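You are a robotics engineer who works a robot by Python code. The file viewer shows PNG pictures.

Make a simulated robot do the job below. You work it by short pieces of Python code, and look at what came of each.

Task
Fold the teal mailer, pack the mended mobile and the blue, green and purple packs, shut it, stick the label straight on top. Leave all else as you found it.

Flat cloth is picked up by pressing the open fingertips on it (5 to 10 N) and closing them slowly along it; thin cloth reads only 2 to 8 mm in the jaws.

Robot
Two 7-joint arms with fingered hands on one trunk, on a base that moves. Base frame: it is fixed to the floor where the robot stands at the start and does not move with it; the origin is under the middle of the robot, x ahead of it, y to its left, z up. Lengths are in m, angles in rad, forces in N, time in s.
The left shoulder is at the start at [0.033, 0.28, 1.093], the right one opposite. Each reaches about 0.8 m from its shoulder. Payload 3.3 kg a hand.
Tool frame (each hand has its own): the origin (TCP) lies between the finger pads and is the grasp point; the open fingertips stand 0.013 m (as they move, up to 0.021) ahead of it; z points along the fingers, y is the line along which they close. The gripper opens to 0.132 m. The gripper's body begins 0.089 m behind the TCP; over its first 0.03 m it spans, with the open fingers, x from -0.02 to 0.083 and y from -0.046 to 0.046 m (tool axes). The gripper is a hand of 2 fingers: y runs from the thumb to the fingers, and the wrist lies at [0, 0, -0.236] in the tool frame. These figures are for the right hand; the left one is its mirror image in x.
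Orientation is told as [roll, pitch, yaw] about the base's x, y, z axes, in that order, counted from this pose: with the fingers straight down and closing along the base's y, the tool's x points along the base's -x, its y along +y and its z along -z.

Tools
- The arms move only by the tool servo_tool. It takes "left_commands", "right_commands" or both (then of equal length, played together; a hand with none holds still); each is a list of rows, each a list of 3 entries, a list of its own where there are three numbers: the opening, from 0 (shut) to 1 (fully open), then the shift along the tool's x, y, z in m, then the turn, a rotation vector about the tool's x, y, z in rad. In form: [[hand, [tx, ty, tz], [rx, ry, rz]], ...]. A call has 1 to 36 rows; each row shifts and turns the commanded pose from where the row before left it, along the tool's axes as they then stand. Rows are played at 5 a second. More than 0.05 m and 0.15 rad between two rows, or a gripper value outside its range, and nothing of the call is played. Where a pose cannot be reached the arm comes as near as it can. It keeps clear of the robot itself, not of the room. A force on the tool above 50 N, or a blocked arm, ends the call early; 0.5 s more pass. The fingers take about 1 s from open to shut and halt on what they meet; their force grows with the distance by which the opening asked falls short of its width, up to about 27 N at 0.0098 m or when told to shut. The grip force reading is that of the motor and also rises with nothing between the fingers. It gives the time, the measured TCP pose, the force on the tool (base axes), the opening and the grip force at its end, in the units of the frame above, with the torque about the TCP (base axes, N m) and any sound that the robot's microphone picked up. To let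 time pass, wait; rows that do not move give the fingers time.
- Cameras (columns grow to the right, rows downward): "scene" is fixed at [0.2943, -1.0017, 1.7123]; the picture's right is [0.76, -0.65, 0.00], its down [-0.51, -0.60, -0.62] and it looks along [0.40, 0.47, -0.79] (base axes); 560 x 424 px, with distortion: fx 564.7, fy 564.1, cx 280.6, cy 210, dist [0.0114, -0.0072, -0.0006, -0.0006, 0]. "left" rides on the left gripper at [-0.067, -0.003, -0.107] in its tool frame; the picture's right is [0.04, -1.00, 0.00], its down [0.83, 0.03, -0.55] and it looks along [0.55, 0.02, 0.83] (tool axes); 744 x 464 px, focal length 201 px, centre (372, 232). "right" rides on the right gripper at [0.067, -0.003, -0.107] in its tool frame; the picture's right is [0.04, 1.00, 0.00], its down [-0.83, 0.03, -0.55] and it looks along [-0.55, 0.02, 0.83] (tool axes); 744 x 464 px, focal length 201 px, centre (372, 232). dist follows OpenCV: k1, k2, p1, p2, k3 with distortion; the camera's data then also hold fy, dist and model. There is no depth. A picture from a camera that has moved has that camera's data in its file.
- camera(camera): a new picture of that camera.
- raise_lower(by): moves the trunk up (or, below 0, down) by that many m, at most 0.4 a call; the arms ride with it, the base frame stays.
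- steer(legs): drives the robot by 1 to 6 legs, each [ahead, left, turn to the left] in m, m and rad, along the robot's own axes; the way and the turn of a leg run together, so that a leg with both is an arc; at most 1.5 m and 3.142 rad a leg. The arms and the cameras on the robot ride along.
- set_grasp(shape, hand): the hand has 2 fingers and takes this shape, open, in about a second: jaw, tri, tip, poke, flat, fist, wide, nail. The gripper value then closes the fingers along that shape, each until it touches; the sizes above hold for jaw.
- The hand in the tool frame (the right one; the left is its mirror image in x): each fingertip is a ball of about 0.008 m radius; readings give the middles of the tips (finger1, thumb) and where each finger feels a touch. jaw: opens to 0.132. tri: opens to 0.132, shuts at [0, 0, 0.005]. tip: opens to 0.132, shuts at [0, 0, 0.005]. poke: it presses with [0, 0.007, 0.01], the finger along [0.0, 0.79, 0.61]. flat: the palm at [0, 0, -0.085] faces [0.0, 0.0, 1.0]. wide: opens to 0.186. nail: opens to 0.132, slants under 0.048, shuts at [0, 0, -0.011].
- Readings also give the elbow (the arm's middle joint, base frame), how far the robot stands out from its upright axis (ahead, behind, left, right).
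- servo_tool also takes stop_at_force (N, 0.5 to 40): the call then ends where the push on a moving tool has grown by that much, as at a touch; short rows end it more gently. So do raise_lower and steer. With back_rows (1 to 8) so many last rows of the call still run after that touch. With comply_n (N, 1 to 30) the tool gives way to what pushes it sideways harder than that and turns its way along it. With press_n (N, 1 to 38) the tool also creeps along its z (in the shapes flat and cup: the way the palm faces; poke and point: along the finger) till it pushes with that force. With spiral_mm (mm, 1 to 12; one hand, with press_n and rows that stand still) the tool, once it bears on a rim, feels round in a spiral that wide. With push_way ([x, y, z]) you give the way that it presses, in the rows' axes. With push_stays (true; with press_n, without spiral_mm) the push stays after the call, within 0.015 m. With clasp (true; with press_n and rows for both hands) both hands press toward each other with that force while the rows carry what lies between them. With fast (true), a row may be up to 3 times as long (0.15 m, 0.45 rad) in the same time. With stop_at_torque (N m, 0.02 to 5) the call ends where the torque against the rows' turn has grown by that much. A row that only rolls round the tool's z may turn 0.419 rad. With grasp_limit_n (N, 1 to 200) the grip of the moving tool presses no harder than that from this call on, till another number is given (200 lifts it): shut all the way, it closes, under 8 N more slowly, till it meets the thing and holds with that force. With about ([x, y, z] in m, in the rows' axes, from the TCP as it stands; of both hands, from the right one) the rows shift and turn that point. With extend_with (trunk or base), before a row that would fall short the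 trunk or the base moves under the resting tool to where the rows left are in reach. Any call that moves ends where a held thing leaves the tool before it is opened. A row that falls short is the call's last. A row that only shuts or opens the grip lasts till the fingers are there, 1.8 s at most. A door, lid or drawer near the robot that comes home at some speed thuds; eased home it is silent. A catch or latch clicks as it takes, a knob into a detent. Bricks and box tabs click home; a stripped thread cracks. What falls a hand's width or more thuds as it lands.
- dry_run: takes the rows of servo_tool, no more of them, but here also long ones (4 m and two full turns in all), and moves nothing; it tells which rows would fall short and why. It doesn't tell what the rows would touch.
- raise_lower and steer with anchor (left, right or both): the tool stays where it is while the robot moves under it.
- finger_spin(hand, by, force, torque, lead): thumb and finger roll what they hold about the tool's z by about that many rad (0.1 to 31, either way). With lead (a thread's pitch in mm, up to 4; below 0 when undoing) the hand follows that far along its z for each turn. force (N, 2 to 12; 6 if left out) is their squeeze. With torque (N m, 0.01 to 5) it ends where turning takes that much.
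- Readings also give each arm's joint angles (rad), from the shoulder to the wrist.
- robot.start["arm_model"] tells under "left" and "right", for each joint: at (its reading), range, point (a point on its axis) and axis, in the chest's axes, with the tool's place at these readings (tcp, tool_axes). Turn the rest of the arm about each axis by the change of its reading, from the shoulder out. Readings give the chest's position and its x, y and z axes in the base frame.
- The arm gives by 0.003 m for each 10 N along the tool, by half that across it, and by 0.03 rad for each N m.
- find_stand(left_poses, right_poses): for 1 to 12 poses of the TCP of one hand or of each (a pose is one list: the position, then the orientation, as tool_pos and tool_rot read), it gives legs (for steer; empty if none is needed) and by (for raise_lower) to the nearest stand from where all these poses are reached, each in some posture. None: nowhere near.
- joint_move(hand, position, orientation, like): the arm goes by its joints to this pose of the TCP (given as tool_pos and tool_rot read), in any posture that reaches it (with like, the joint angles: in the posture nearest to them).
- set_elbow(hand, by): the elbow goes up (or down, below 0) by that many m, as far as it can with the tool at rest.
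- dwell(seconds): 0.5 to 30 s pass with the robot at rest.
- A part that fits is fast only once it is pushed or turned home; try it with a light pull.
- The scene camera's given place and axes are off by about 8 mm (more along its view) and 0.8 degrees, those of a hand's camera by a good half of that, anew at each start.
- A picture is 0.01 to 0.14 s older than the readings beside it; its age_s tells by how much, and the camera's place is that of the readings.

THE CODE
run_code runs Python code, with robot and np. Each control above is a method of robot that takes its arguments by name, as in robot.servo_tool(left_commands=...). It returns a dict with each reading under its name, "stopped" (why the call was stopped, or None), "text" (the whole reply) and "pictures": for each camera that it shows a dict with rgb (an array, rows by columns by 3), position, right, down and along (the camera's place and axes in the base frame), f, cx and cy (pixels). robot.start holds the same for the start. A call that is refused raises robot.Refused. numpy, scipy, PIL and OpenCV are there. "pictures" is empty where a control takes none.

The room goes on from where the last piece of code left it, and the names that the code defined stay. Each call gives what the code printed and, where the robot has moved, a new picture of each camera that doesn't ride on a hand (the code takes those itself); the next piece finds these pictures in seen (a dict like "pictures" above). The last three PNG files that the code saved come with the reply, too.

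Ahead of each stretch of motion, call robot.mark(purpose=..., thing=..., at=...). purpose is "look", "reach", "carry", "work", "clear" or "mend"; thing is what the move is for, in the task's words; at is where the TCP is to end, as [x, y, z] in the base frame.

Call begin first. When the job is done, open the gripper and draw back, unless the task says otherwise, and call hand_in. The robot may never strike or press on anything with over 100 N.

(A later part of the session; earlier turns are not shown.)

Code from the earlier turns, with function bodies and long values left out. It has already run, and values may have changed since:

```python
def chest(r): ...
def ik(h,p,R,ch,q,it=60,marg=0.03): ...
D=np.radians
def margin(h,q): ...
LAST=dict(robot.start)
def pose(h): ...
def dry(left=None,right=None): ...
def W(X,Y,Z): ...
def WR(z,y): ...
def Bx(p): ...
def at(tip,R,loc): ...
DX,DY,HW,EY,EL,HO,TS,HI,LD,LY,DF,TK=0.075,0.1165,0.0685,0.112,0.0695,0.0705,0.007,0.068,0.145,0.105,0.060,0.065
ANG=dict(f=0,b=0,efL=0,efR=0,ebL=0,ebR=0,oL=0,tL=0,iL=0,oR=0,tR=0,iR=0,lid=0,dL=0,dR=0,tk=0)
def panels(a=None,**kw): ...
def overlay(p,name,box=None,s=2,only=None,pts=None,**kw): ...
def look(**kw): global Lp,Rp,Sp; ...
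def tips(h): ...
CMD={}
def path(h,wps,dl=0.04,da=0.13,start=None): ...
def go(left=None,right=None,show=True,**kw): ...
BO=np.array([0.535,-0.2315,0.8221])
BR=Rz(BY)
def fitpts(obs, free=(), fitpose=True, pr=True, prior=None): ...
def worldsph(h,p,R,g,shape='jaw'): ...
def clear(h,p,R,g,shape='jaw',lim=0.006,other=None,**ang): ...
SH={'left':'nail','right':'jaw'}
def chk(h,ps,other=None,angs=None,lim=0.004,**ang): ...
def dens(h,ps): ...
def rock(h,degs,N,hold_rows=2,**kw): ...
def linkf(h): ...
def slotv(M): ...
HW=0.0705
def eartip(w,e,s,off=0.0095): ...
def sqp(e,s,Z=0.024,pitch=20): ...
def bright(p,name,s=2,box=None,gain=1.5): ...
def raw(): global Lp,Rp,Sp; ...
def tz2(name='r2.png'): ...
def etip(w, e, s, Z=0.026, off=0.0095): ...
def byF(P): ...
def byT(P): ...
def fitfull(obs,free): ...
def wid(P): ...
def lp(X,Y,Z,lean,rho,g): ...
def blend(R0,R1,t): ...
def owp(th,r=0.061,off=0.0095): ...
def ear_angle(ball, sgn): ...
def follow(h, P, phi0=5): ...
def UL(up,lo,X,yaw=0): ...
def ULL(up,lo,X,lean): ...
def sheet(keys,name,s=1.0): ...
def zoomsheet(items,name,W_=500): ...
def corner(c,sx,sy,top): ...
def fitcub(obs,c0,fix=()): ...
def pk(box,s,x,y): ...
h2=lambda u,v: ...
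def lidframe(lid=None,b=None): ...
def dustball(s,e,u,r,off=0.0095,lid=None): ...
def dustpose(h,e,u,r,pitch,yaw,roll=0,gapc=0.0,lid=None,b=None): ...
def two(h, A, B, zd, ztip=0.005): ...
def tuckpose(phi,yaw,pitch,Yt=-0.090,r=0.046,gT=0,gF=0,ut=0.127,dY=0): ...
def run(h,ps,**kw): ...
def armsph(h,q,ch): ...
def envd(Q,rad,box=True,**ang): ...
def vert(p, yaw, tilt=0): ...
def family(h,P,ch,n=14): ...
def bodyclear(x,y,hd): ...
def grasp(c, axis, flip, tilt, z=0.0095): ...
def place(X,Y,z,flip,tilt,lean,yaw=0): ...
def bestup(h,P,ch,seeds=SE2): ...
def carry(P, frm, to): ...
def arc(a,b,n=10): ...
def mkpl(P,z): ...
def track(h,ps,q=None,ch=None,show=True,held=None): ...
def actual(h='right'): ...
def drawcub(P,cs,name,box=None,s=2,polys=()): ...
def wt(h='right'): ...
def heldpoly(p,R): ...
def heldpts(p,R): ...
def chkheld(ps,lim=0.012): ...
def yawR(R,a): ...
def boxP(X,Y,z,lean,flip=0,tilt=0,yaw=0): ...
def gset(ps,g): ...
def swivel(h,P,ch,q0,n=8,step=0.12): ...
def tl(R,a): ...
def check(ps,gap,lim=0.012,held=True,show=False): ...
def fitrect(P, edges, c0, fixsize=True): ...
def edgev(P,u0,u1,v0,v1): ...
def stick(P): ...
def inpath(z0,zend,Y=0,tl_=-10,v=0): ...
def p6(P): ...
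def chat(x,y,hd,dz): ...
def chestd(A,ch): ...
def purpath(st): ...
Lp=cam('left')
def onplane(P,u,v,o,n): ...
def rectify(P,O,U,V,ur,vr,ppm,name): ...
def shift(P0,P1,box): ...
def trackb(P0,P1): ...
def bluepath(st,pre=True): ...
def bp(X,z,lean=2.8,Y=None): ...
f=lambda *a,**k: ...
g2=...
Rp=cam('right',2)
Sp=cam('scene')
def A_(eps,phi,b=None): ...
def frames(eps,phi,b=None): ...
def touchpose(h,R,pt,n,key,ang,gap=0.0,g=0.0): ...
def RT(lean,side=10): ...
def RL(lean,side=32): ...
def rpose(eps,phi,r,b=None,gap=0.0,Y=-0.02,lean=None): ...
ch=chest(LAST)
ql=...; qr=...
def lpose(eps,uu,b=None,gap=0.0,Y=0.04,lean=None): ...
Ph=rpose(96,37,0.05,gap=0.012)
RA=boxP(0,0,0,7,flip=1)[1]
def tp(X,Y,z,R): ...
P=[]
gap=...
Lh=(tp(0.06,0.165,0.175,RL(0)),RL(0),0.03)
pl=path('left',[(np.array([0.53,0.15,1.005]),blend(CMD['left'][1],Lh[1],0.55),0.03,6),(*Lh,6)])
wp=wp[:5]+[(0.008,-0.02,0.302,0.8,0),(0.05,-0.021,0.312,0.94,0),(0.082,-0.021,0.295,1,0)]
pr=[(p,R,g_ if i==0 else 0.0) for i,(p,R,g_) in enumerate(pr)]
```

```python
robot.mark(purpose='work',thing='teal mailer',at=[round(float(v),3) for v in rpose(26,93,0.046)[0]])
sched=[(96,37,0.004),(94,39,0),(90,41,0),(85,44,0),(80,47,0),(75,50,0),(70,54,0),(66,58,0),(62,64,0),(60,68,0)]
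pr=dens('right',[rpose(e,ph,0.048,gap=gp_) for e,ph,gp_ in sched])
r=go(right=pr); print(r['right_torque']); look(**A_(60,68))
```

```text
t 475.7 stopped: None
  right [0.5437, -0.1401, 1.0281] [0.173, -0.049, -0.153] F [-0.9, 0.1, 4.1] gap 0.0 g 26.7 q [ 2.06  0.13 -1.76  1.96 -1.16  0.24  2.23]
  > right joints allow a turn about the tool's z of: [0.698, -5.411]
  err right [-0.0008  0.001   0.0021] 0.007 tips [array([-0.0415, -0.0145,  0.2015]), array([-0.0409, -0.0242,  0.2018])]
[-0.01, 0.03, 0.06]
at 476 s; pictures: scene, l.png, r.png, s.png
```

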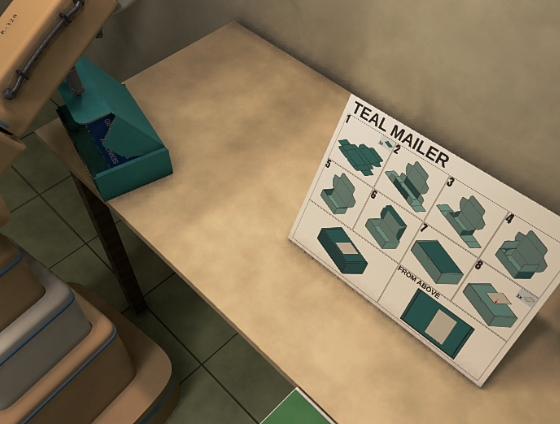

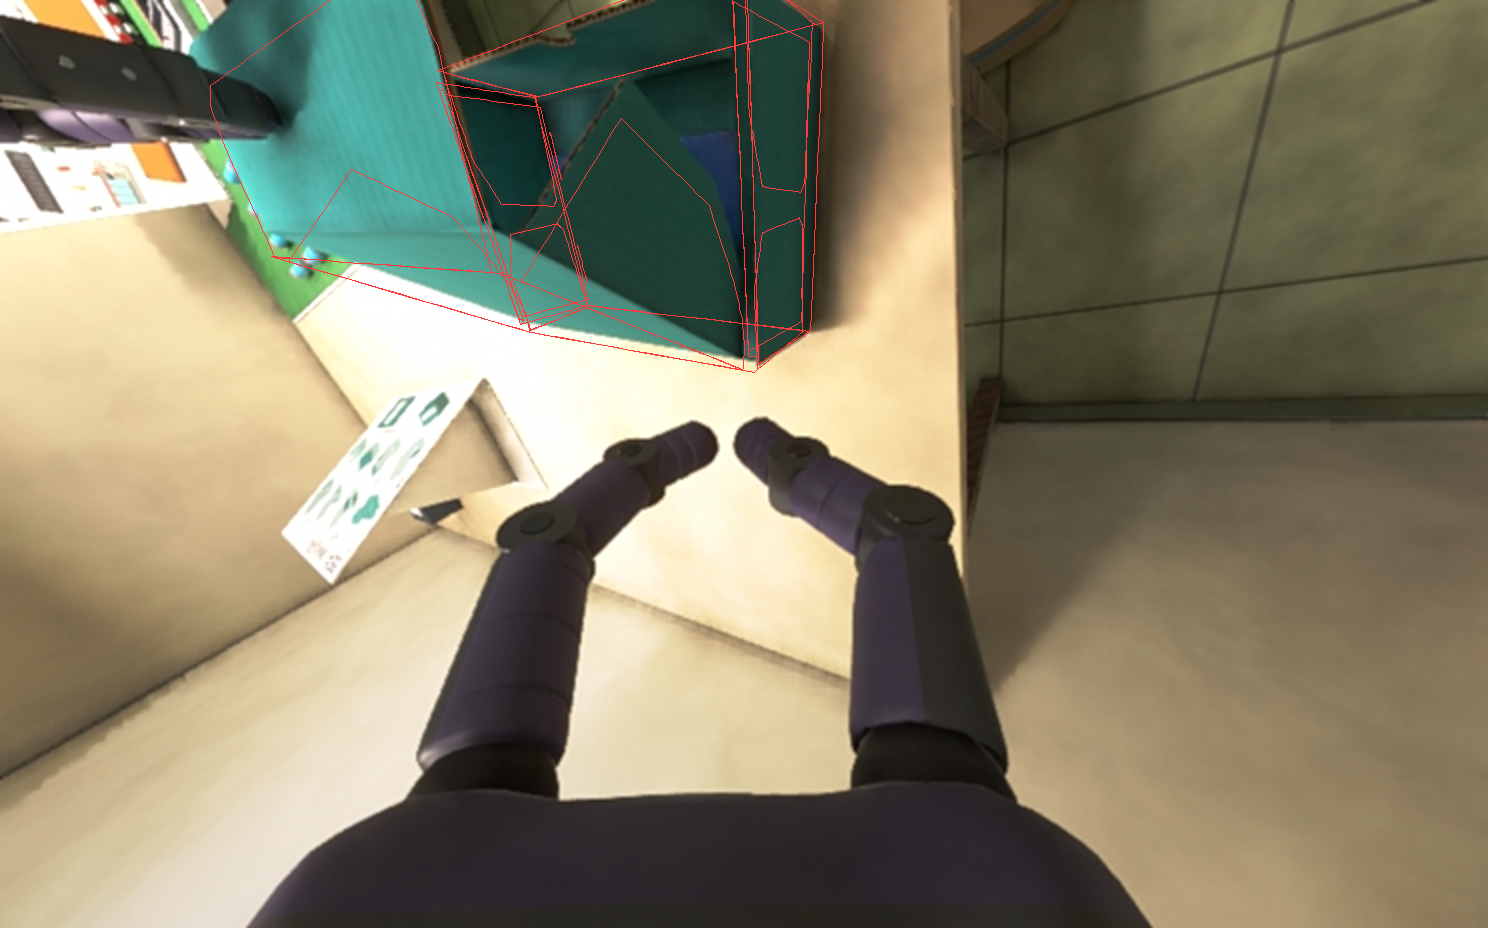

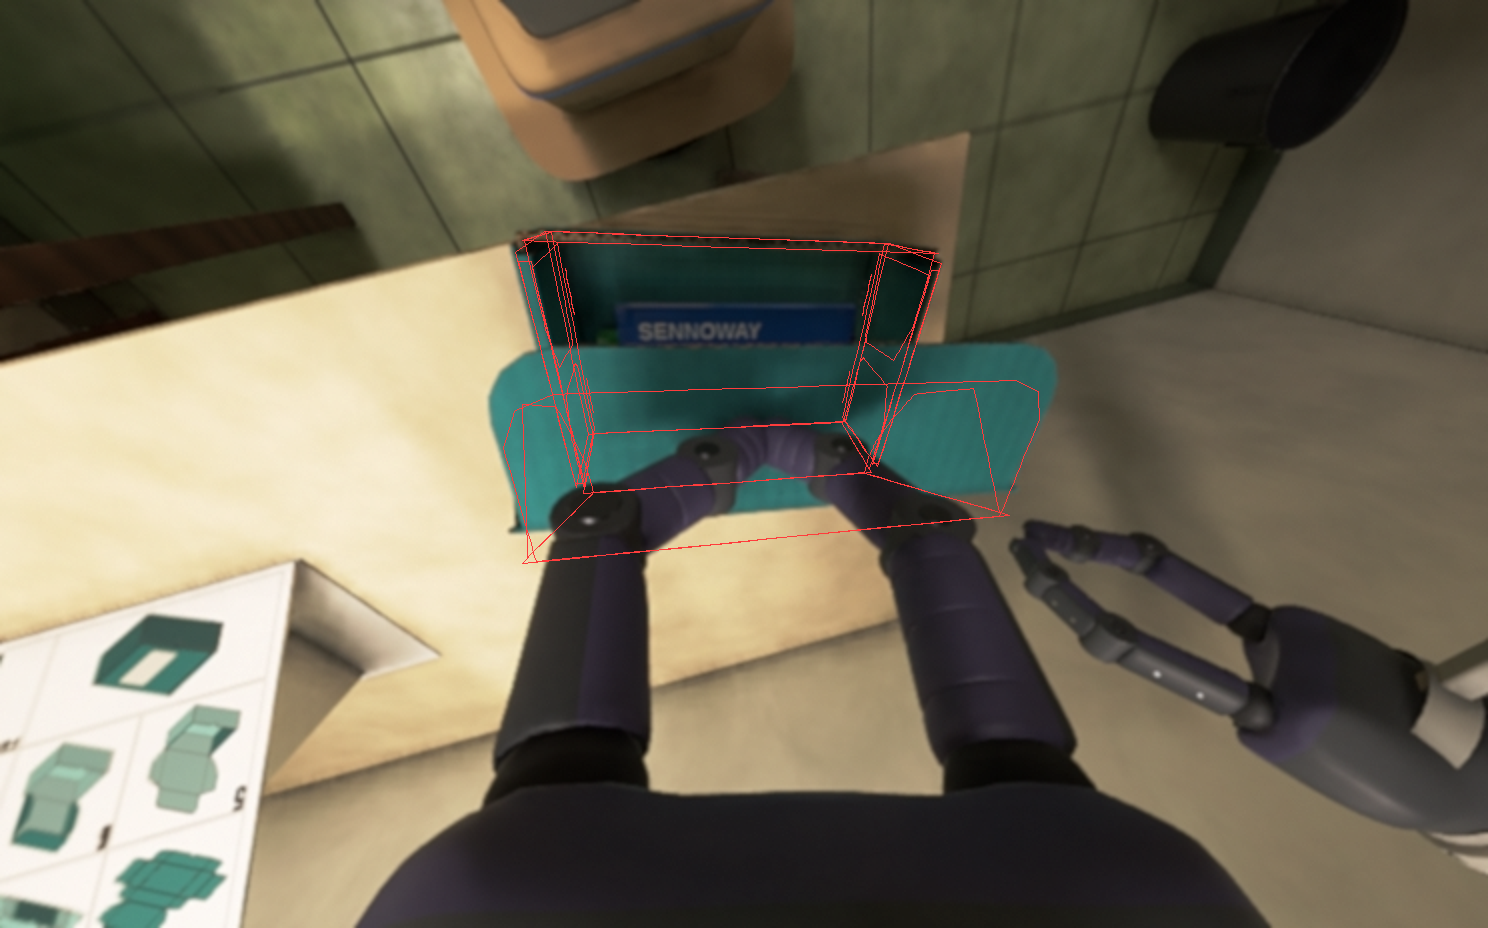

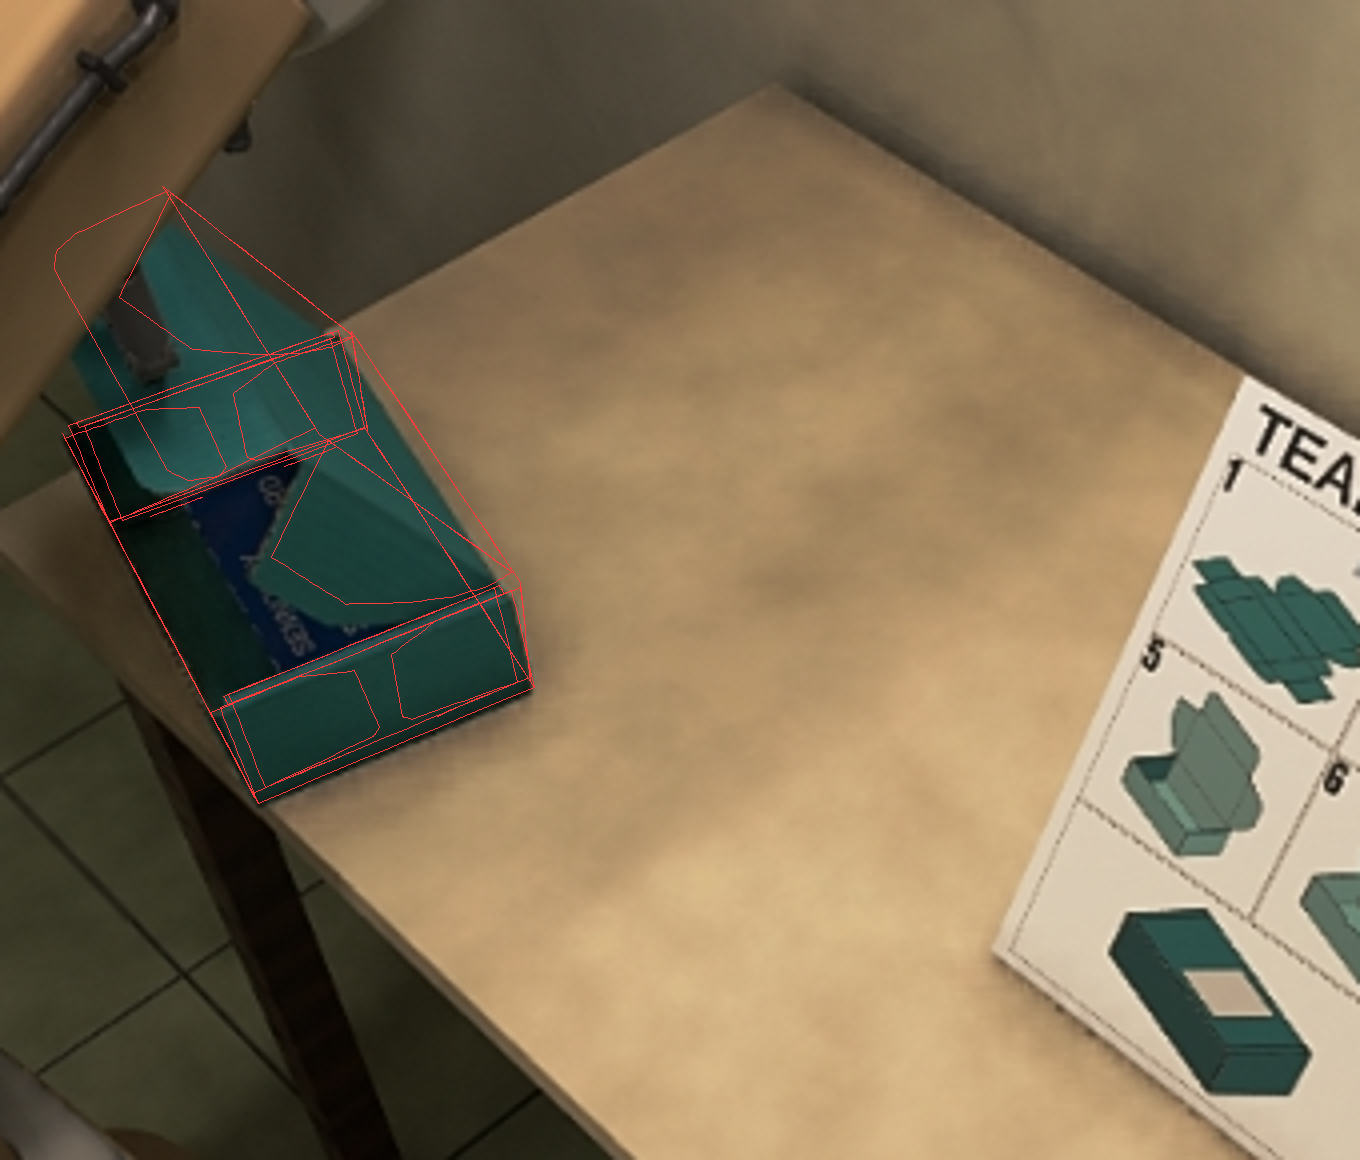

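```python
import inspect
print(LD,TK,LY,DF,HW)
look(**A_(60,68,95))
```

```text
0.145 0.065 0.105 0.06 0.0705
at 476 s; pictures: l.png, r.png, s.png
```

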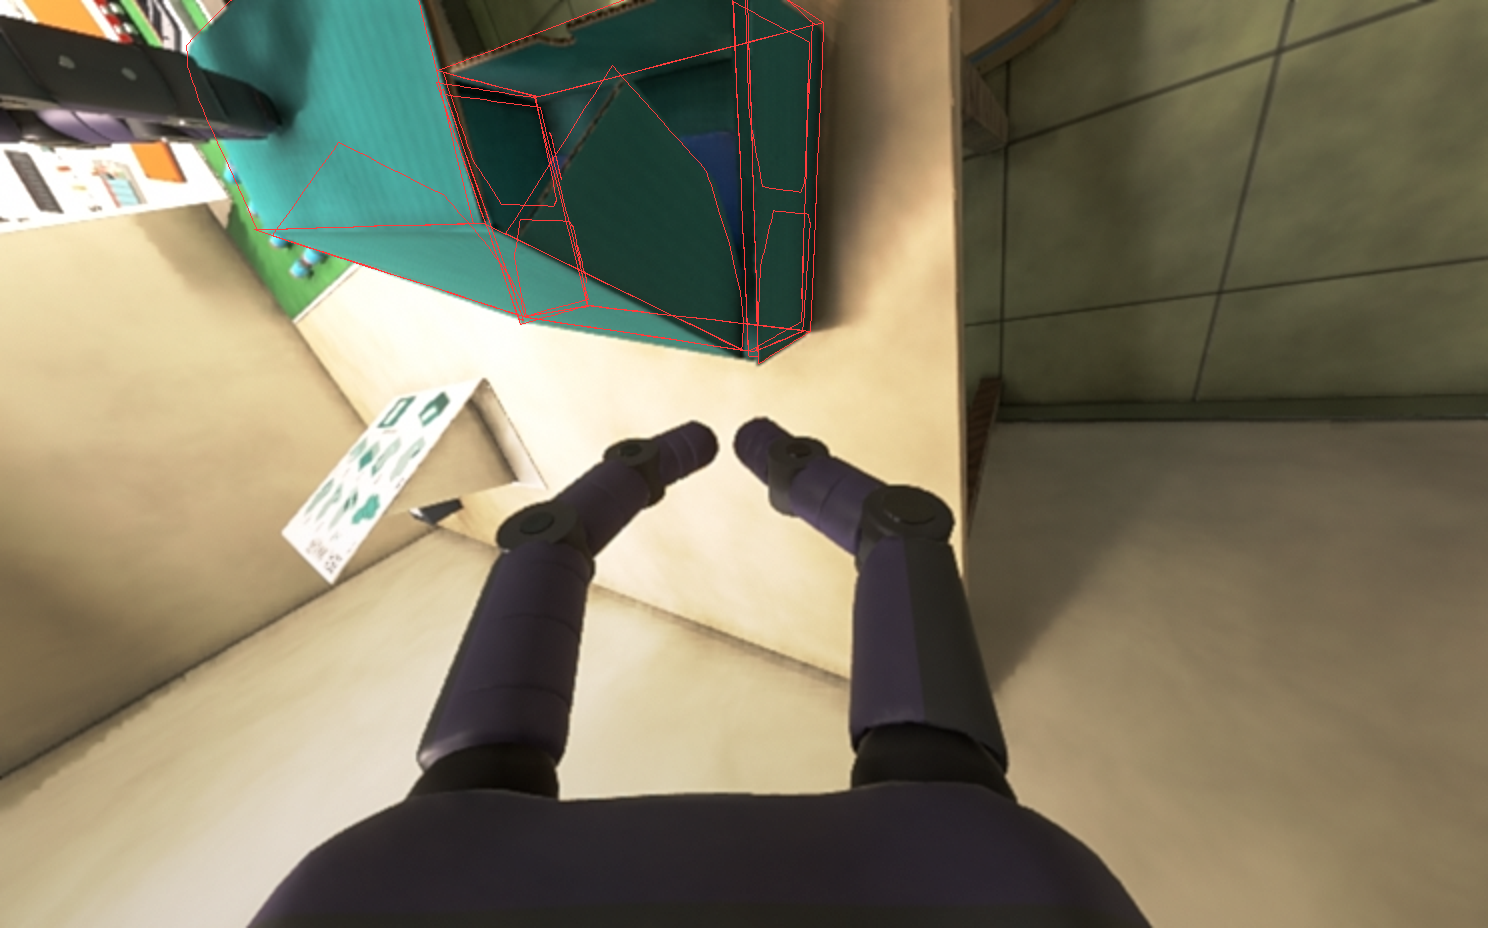

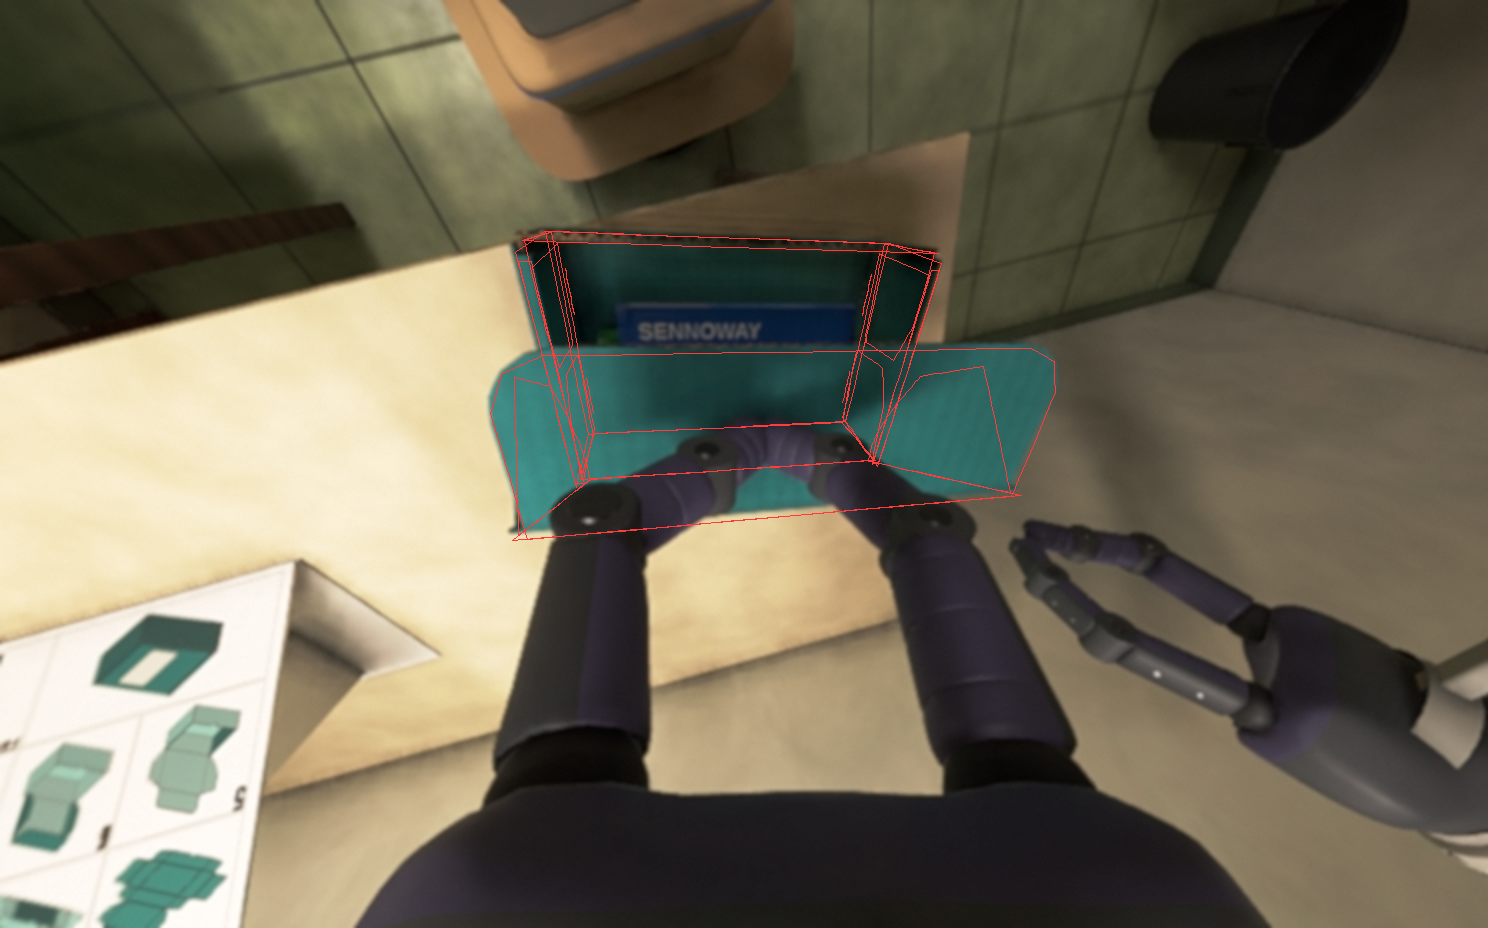

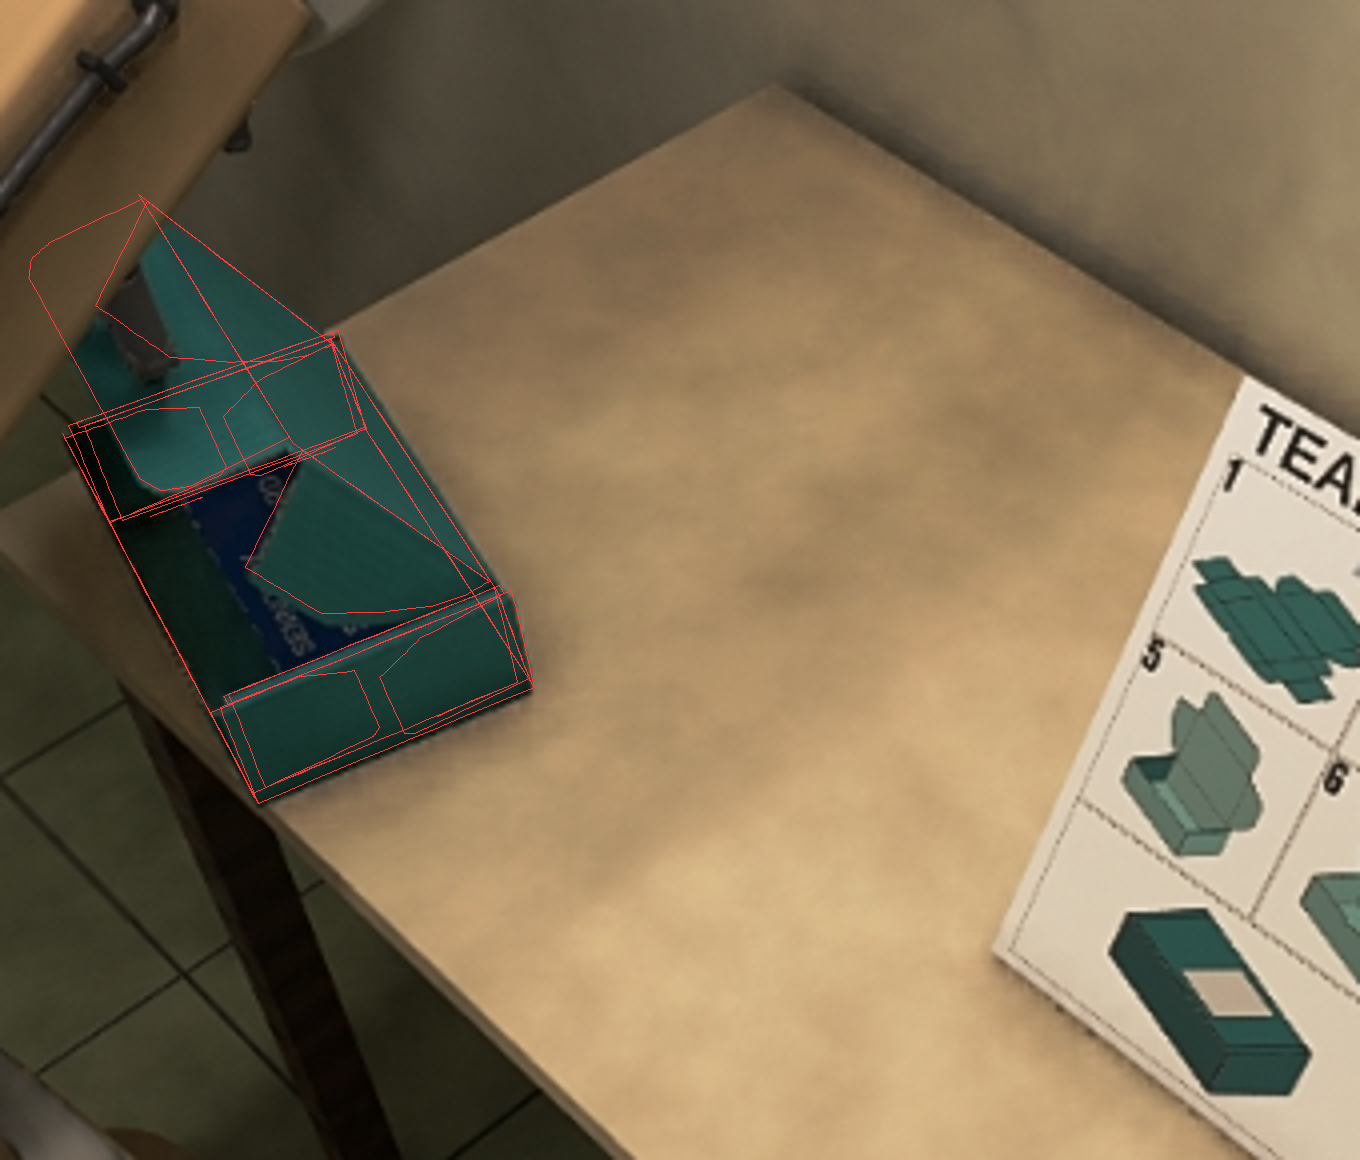

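```python
print({k:LAST[k] for k in LAST if 'force' in k or 'torque' in k})
ANG.update(A_(60,68,94))
obs=[(Lp,'lid',2,490/2,228/2),(Lp,'lid',3,257/2,230/2),(Lp,'lid',1,745/2,357/2),(Lp,'lid',0,521/2,322/2),(Rp,'tk',(3,4),560/2,348/2),(Rp,'tk',(3,4),1000/2,344/2),(Rp,'lid',3,511/2,531/2),(Rp,'lid',2,1017/2,490/2)]
fitpts(obs,('b','lid','tk'),False)
def state():
    e=180-ANG['b']-ANG['lid']; H,u,n,C,t,m_=frames(e,ANG['tk']); o=dict(b=ANG['b'],eps=round(e,1),phi=ANG['tk'],C=C.round(4),tip=(C+TK*t).round(4))
    for h in ('right','left'):
        q=np.mean(tips(h),0)
        o[h]=(round(float((q-C)@t),4),round(float((q-C)@m_),4)) if h=='right' else (round(float((q-H)@u),4),round(float((q-H)@n),4))
    return o
print(tips('right'),tips('left')); print(state())
```

```text
{'left_force': [-0.8, 0.4, -0.4], 'left_torque': [-0.04, -0.01, 0.02], 'left_grasp_force': 0.1, 'right_force': [-0.9, 0.1, 4.1], 'right_torque': [-0.01, 0.03, 0.06], 'right_grasp_force': 26.7, 'left_mean force': [-0.1, -0.12, 0.38], 'right_mean force': [-0.35, 0.09, 0.31]}
pose [ 0.5878 -0.127  -0.16  ] {'b': 91.6, 'lid': 30.2, 'tk': 73.1} res [ 0.1 -2.5  1.3 -0.3 -1.2 -0.3  3.3 -0.1 -0.3  0.4  1.2  2.6  0.   1. ]
[array([-0.0415, -0.0145,  0.2015]), array([-0.0409, -0.0242,  0.2018])] [array([0.0613, 0.157 , 0.181 ]), array([0.0616, 0.1753, 0.1695])]
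{'b': 91.6, 'eps': 58.2, 'phi': 73.1, 'C': array([-0.0034,  0.    ,  0.1937]), 'tip': array([-0.0662,  0.    ,  0.177 ]), 'right': (0.0345, 0.0174), 'left': (0.0952, 0.0454)}
at 476 s; pictures: none, as the robot has not moved
```

```python
print(LAST['right_fingertips'], pose('right'))
overlay(Lp,'l.png',box=(60,0,300,180),s=5,pts=[W(*q) for q in tips('right')])
overlay(Rp,'r.png',box=(220,90,560,300),s=4,pts=[W(*q) for q in tips('right')]+[W(*q) for q in tips('left')])
overlay(Sp,'s.png',box=(40,30,200,210),s=7,pts=[W(*q) for q in tips('right')])
```

```text
[[0.0002, 0.0046, 0.0054], [-0.0003, -0.0049, 0.0034]] (array([ 0.5437, -0.1401,  1.0281]), array([[-0.9871,  0.1418,  0.0739],
       [ 0.1522,  0.9749,  0.1628],
       [-0.049 ,  0.1719, -0.9839]]))
at 476 s; pictures: l.png, r.png, s.png
```

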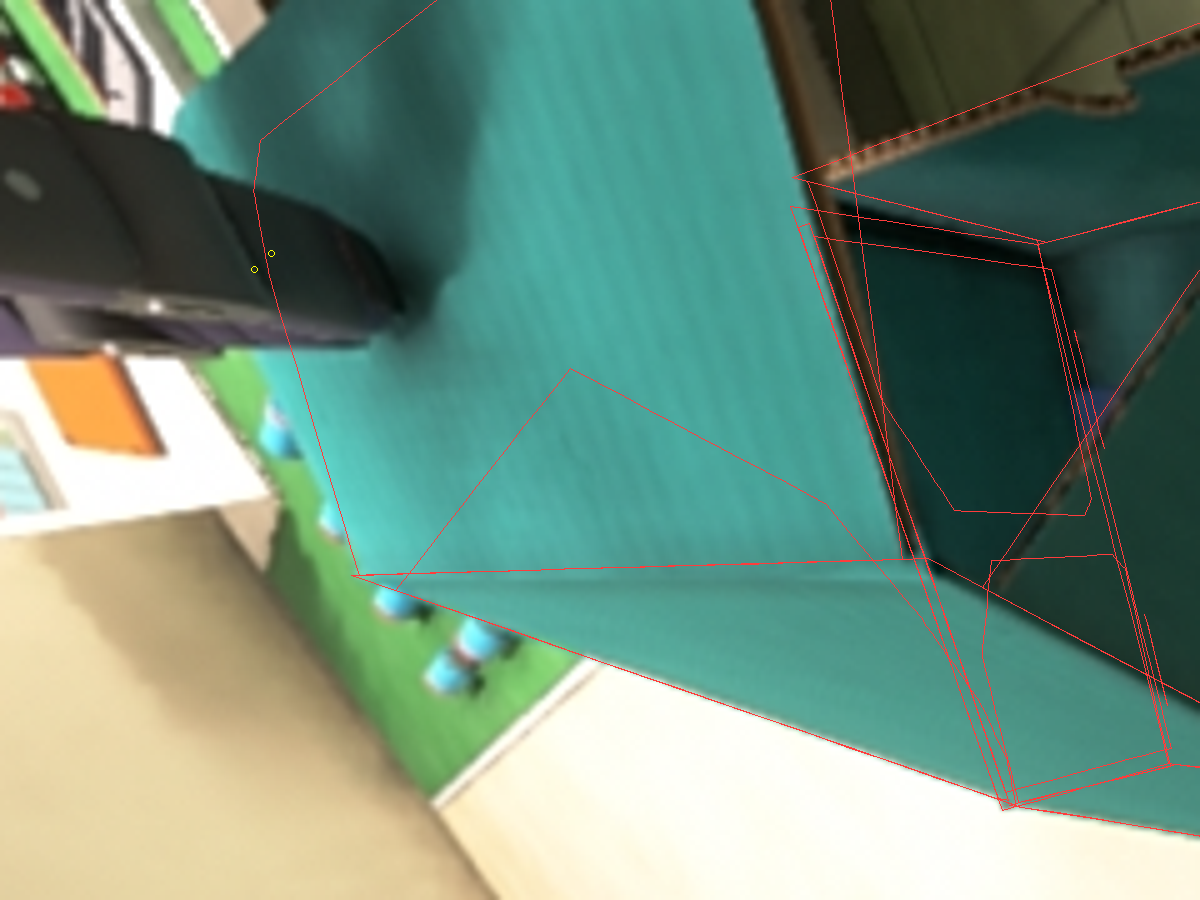

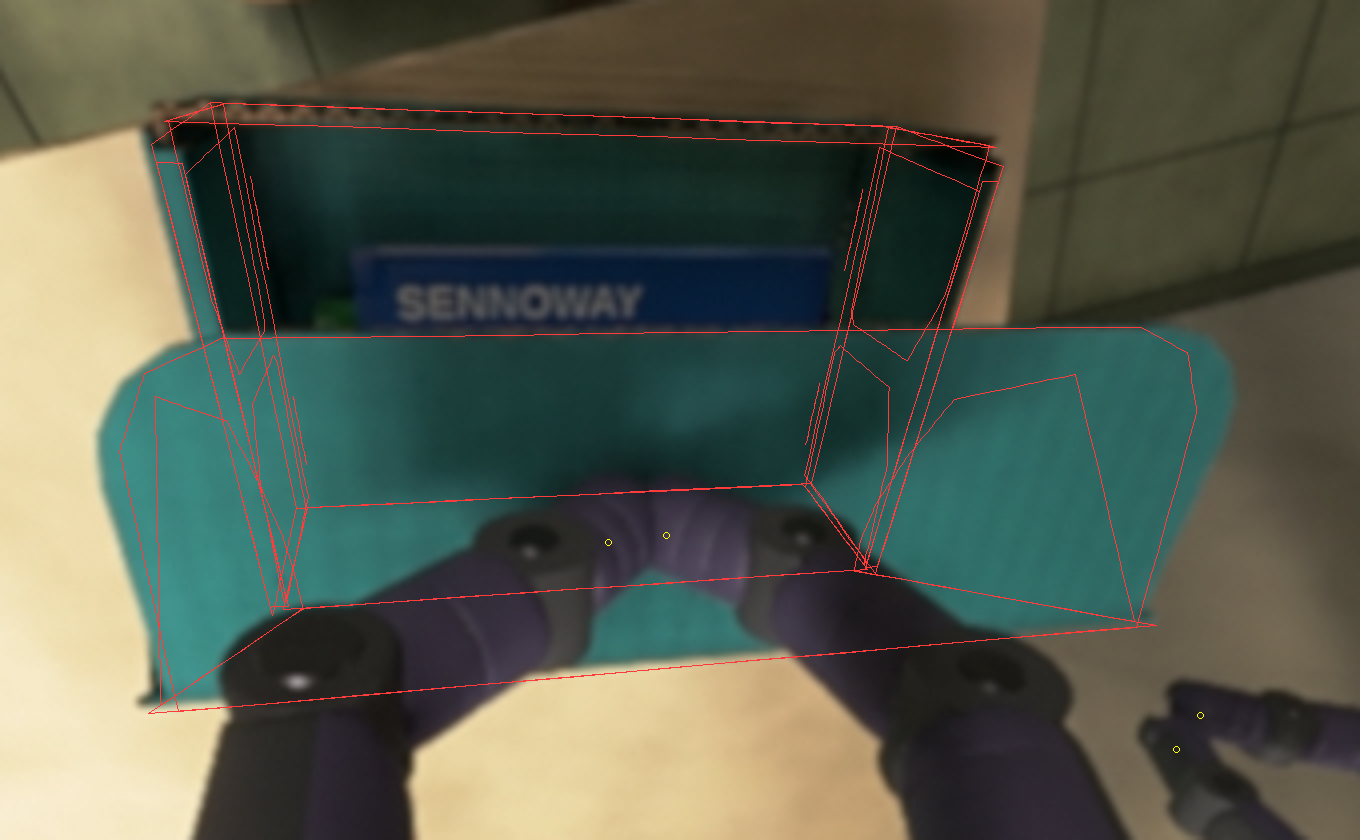

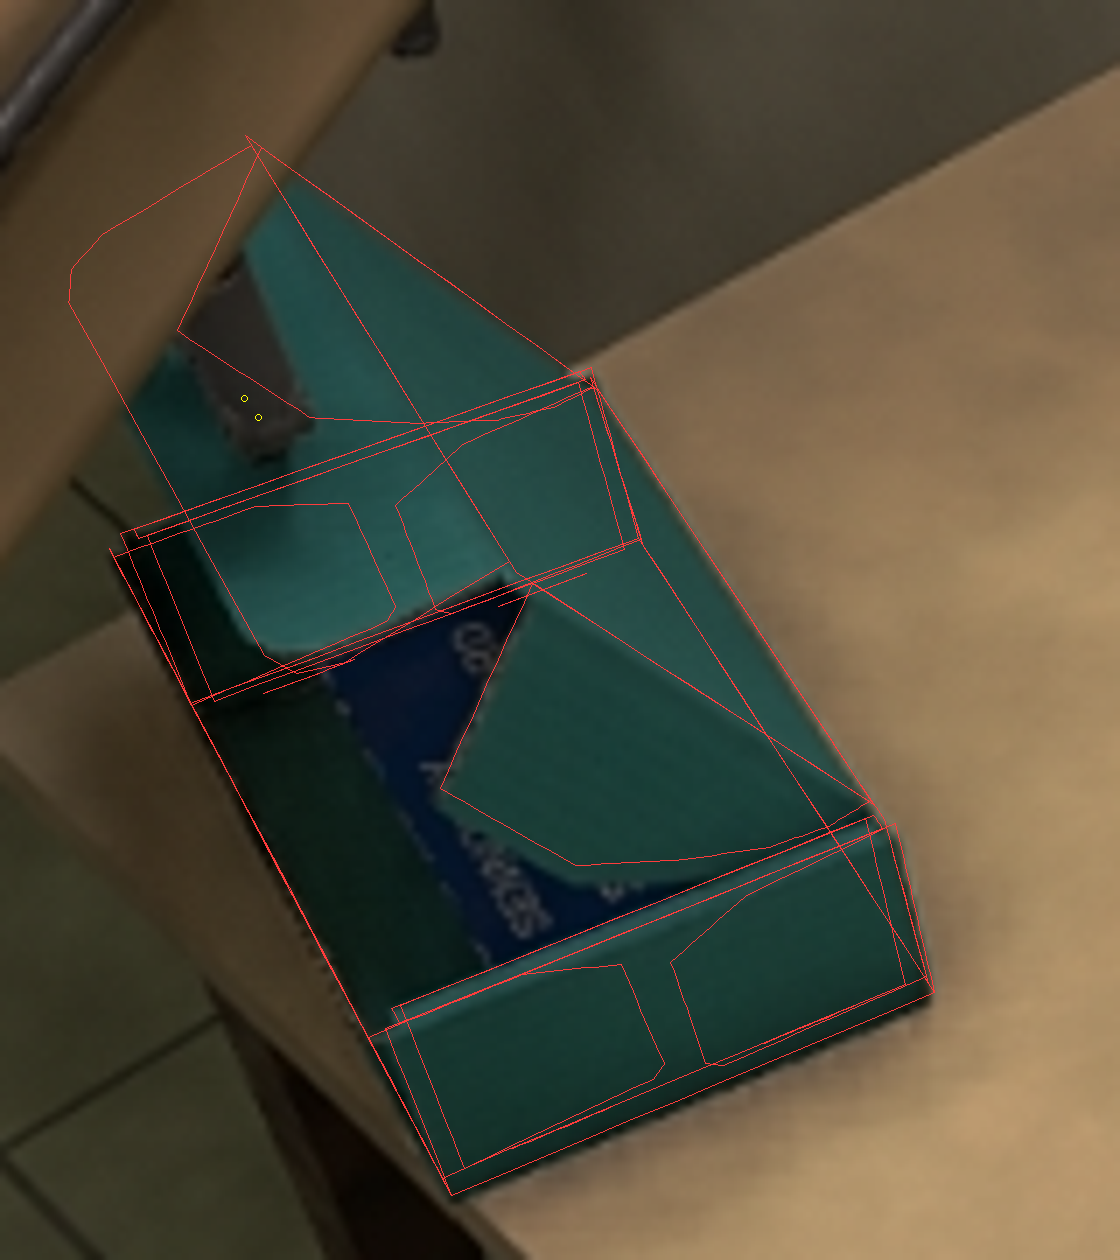

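```python
ANG.update(A_(59.5,68,94)); print(state())
schA=[(59.5,72,93,0.0365),(59.3,77,92,0.036),(59,82,90.5,0.035),(58.5,87,89,0.0343),(58,92,88,0.0336)]
RA=[rpose(e,f,r,b,gap=-0.0005) for e,f,b,r in schA]
for q in RA: print(Bx(q[0]).round(4))
print(Bx(CMD['right'][0]).round(4),Bx(pose('right')[0]).round(4))
LA_end=lpose(58,0.07,88,gap=0.010); print(Bx(LA_end[0]).round(4),Bx(CMD['left'][0]).round(4))
RAp=[]; prev=(*CMD['right'],0.0)
for q in RA:
    RAp+=path('right',[(q[0],q[1],0.0,2)],start=prev); prev=RAp[-1]
LAp=path('left',[(W(0.066,0.09,0.158),RL(-2),0.03,5),(LA_end[0],LA_end[1],0.03,5)])
angs=[A_(*schA[min(i//2,4)][:3]) for i in range(10)]
SHk=dict(SH); SH['right']='jaw'
chk('left',LAp,other=RAp,angs=angs,lim=0.012)
SH.update(SHk)
def hh(l,r):
    Q1,r1,N1=worldsph('left',*l,'jaw'); Q2,r2,N2=worldsph('right',*r,'jaw'); d=np.linalg.norm(Q1[:,None]-Q2[None],axis=2)-r1[:,None]-r2[None]; i,j=np.unravel_index(d.argmin(),d.shape); return round(float(d.min()),3),N1[i],N2[j]
print([hh(l,r) for l,r in zip(LAp,RAp)])
for e in (50,40,30,20,15): print(e,hh(lpose(e,0.07,86),rpose(e,93,0.03,86)),hh(lpose(e,0.09,86),rpose(e,93,0.03,86)))
dry(LAp,RAp)
```

```text
{'b': 94, 'eps': 59.5, 'phi': 68, 'C': array([-0.0035,  0.    ,  0.1953]), 'tip': array([-0.0678,  0.    ,  0.1857]), 'right': (0.0363, 0.0119), 'left': (0.0948, 0.0458)}
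[-0.0402 -0.0209  0.2016]
[-0.039  -0.0209  0.1981]
[-0.0366 -0.0209  0.1947]
[-0.0346 -0.0209  0.1909]
[-0.033  -0.0209  0.1873]
[-0.0405 -0.0209  0.2039] [-0.0414 -0.02    0.206 ]
[0.0593 0.0426 0.1457] [0.06   0.1676 0.1792]
   left 9 lid:Ttip10
[(0.144, 'Fmid', 'Fmid'), (0.133, 'Fmid', 'Fmid'), (0.124, 'Fmid', 'Fmid'), (0.115, 'Fmid', 'Fmid'), (0.108, 'Fmid', 'Fmid'), (0.102, 'Fmid', 'Fmid'), (0.094, 'cam', 'Fmid'), (0.084, 'cam', 'Fmid'), (0.075, 'cam', 'Fmid'), (0.065, 'cam', 'Fmid')]
50 (0.064, 'cam', 'Fmid') (0.063, 'Fmid', 'Fmid')
40 (0.068, 'cam', 'Fmid') (0.065, 'Fmid', 'Fmid')
30 (0.073, 'cam', 'Fprox') (0.066, 'Fmid', 'Fmid')
20 (0.078, 'cam', 'Fprox') (0.064, 'Fmid', 'Fmid')
15 (0.08, 'cam', 'Fprox') (0.063, 'Fmid', 'Fmid')
DRY 10 every row is in reach
left fingertips at the last pose, as now bent (base frame): [[0.651, -0.105, 0.97], [0.653, -0.088, 0.959]]
right fingertips at the last pose, as now bent (base frame): [[0.553, -0.137, 1.005], [0.552, -0.146, 1.005]]
at 476 s; pictures: scene
```

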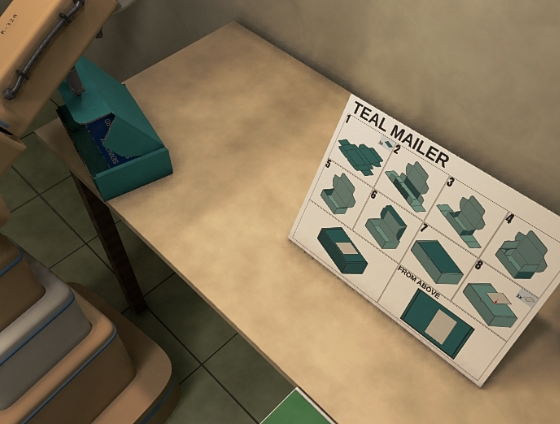

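```python
RA=[rpose(e,f,r,b,gap=-0.001) for e,f,b,r in schA]
RAp=[]; prev=(*CMD['right'],0.0)
for q in RA:
    RAp+=path('right',[(q[0],q[1],0.0,2)],start=prev); prev=RAp[-1]
LA_end=lpose(58,0.088,88,gap=0.010)
LAp=path('left',[(W(0.058,0.095,0.170),RL(-2),0.03,5),(LA_end[0],LA_end[1],0.03,5)])
SHk=dict(SH); SH['right']='jaw'; chk('left',LAp,other=RAp,angs=angs,lim=0.012); SH.update(SHk)
robot.mark(purpose='work',thing='teal mailer lid and tuck flap',at=[float(x) for x in RAp[-1][0]])
r=go(LAp,RAp)
ANG.update(A_(58,92,88)); look(); print(state())
```

```text
left 9 lid:Ttip10
t 478.7 stopped: None
  left [0.6434, -0.0929, 0.984] [0.555, -0.059, 2.977] F [0.6, -1.8, 0.0] gap 0.0036 g 0.0 q [ 1.77 -0.06 -2.02  0.91 -0.88  0.87  0.9 ]
  right [0.5514, -0.1423, 1.0102] [0.174, -0.108, -0.149] F [-3.4, 0.0, 5.6] gap 0.0 g 26.8 q [ 2.06  0.1  -1.82  1.99 -1.13  0.15  2.25]
  > left joints allow a turn about the tool's z of: [4.538, -2.094]
  > right joints allow a turn about the tool's z of: [0.698, -5.411]
  err left [-0.0004 -0.0001  0.0009] 0.006 tips [array([0.0492, 0.0319, 0.1631]), array([0.0489, 0.0503, 0.1517])]
  err right [-0.0008  0.0001  0.0012] 0.011 tips [array([-0.0333, -0.0154,  0.1836]), array([-0.0327, -0.0251,  0.184 ])]
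{'b': 88, 'eps': 58, 'phi': 92, 'C': array([0.0006, 0.    , 0.1934]), 'tip': array([-0.0533,  0.    ,  0.1571]), 'right': (0.0333, 0.0108), 'left': (0.0888, 0.022)}
at 479 s; pictures: scene, l.png, r.png, s.png
```

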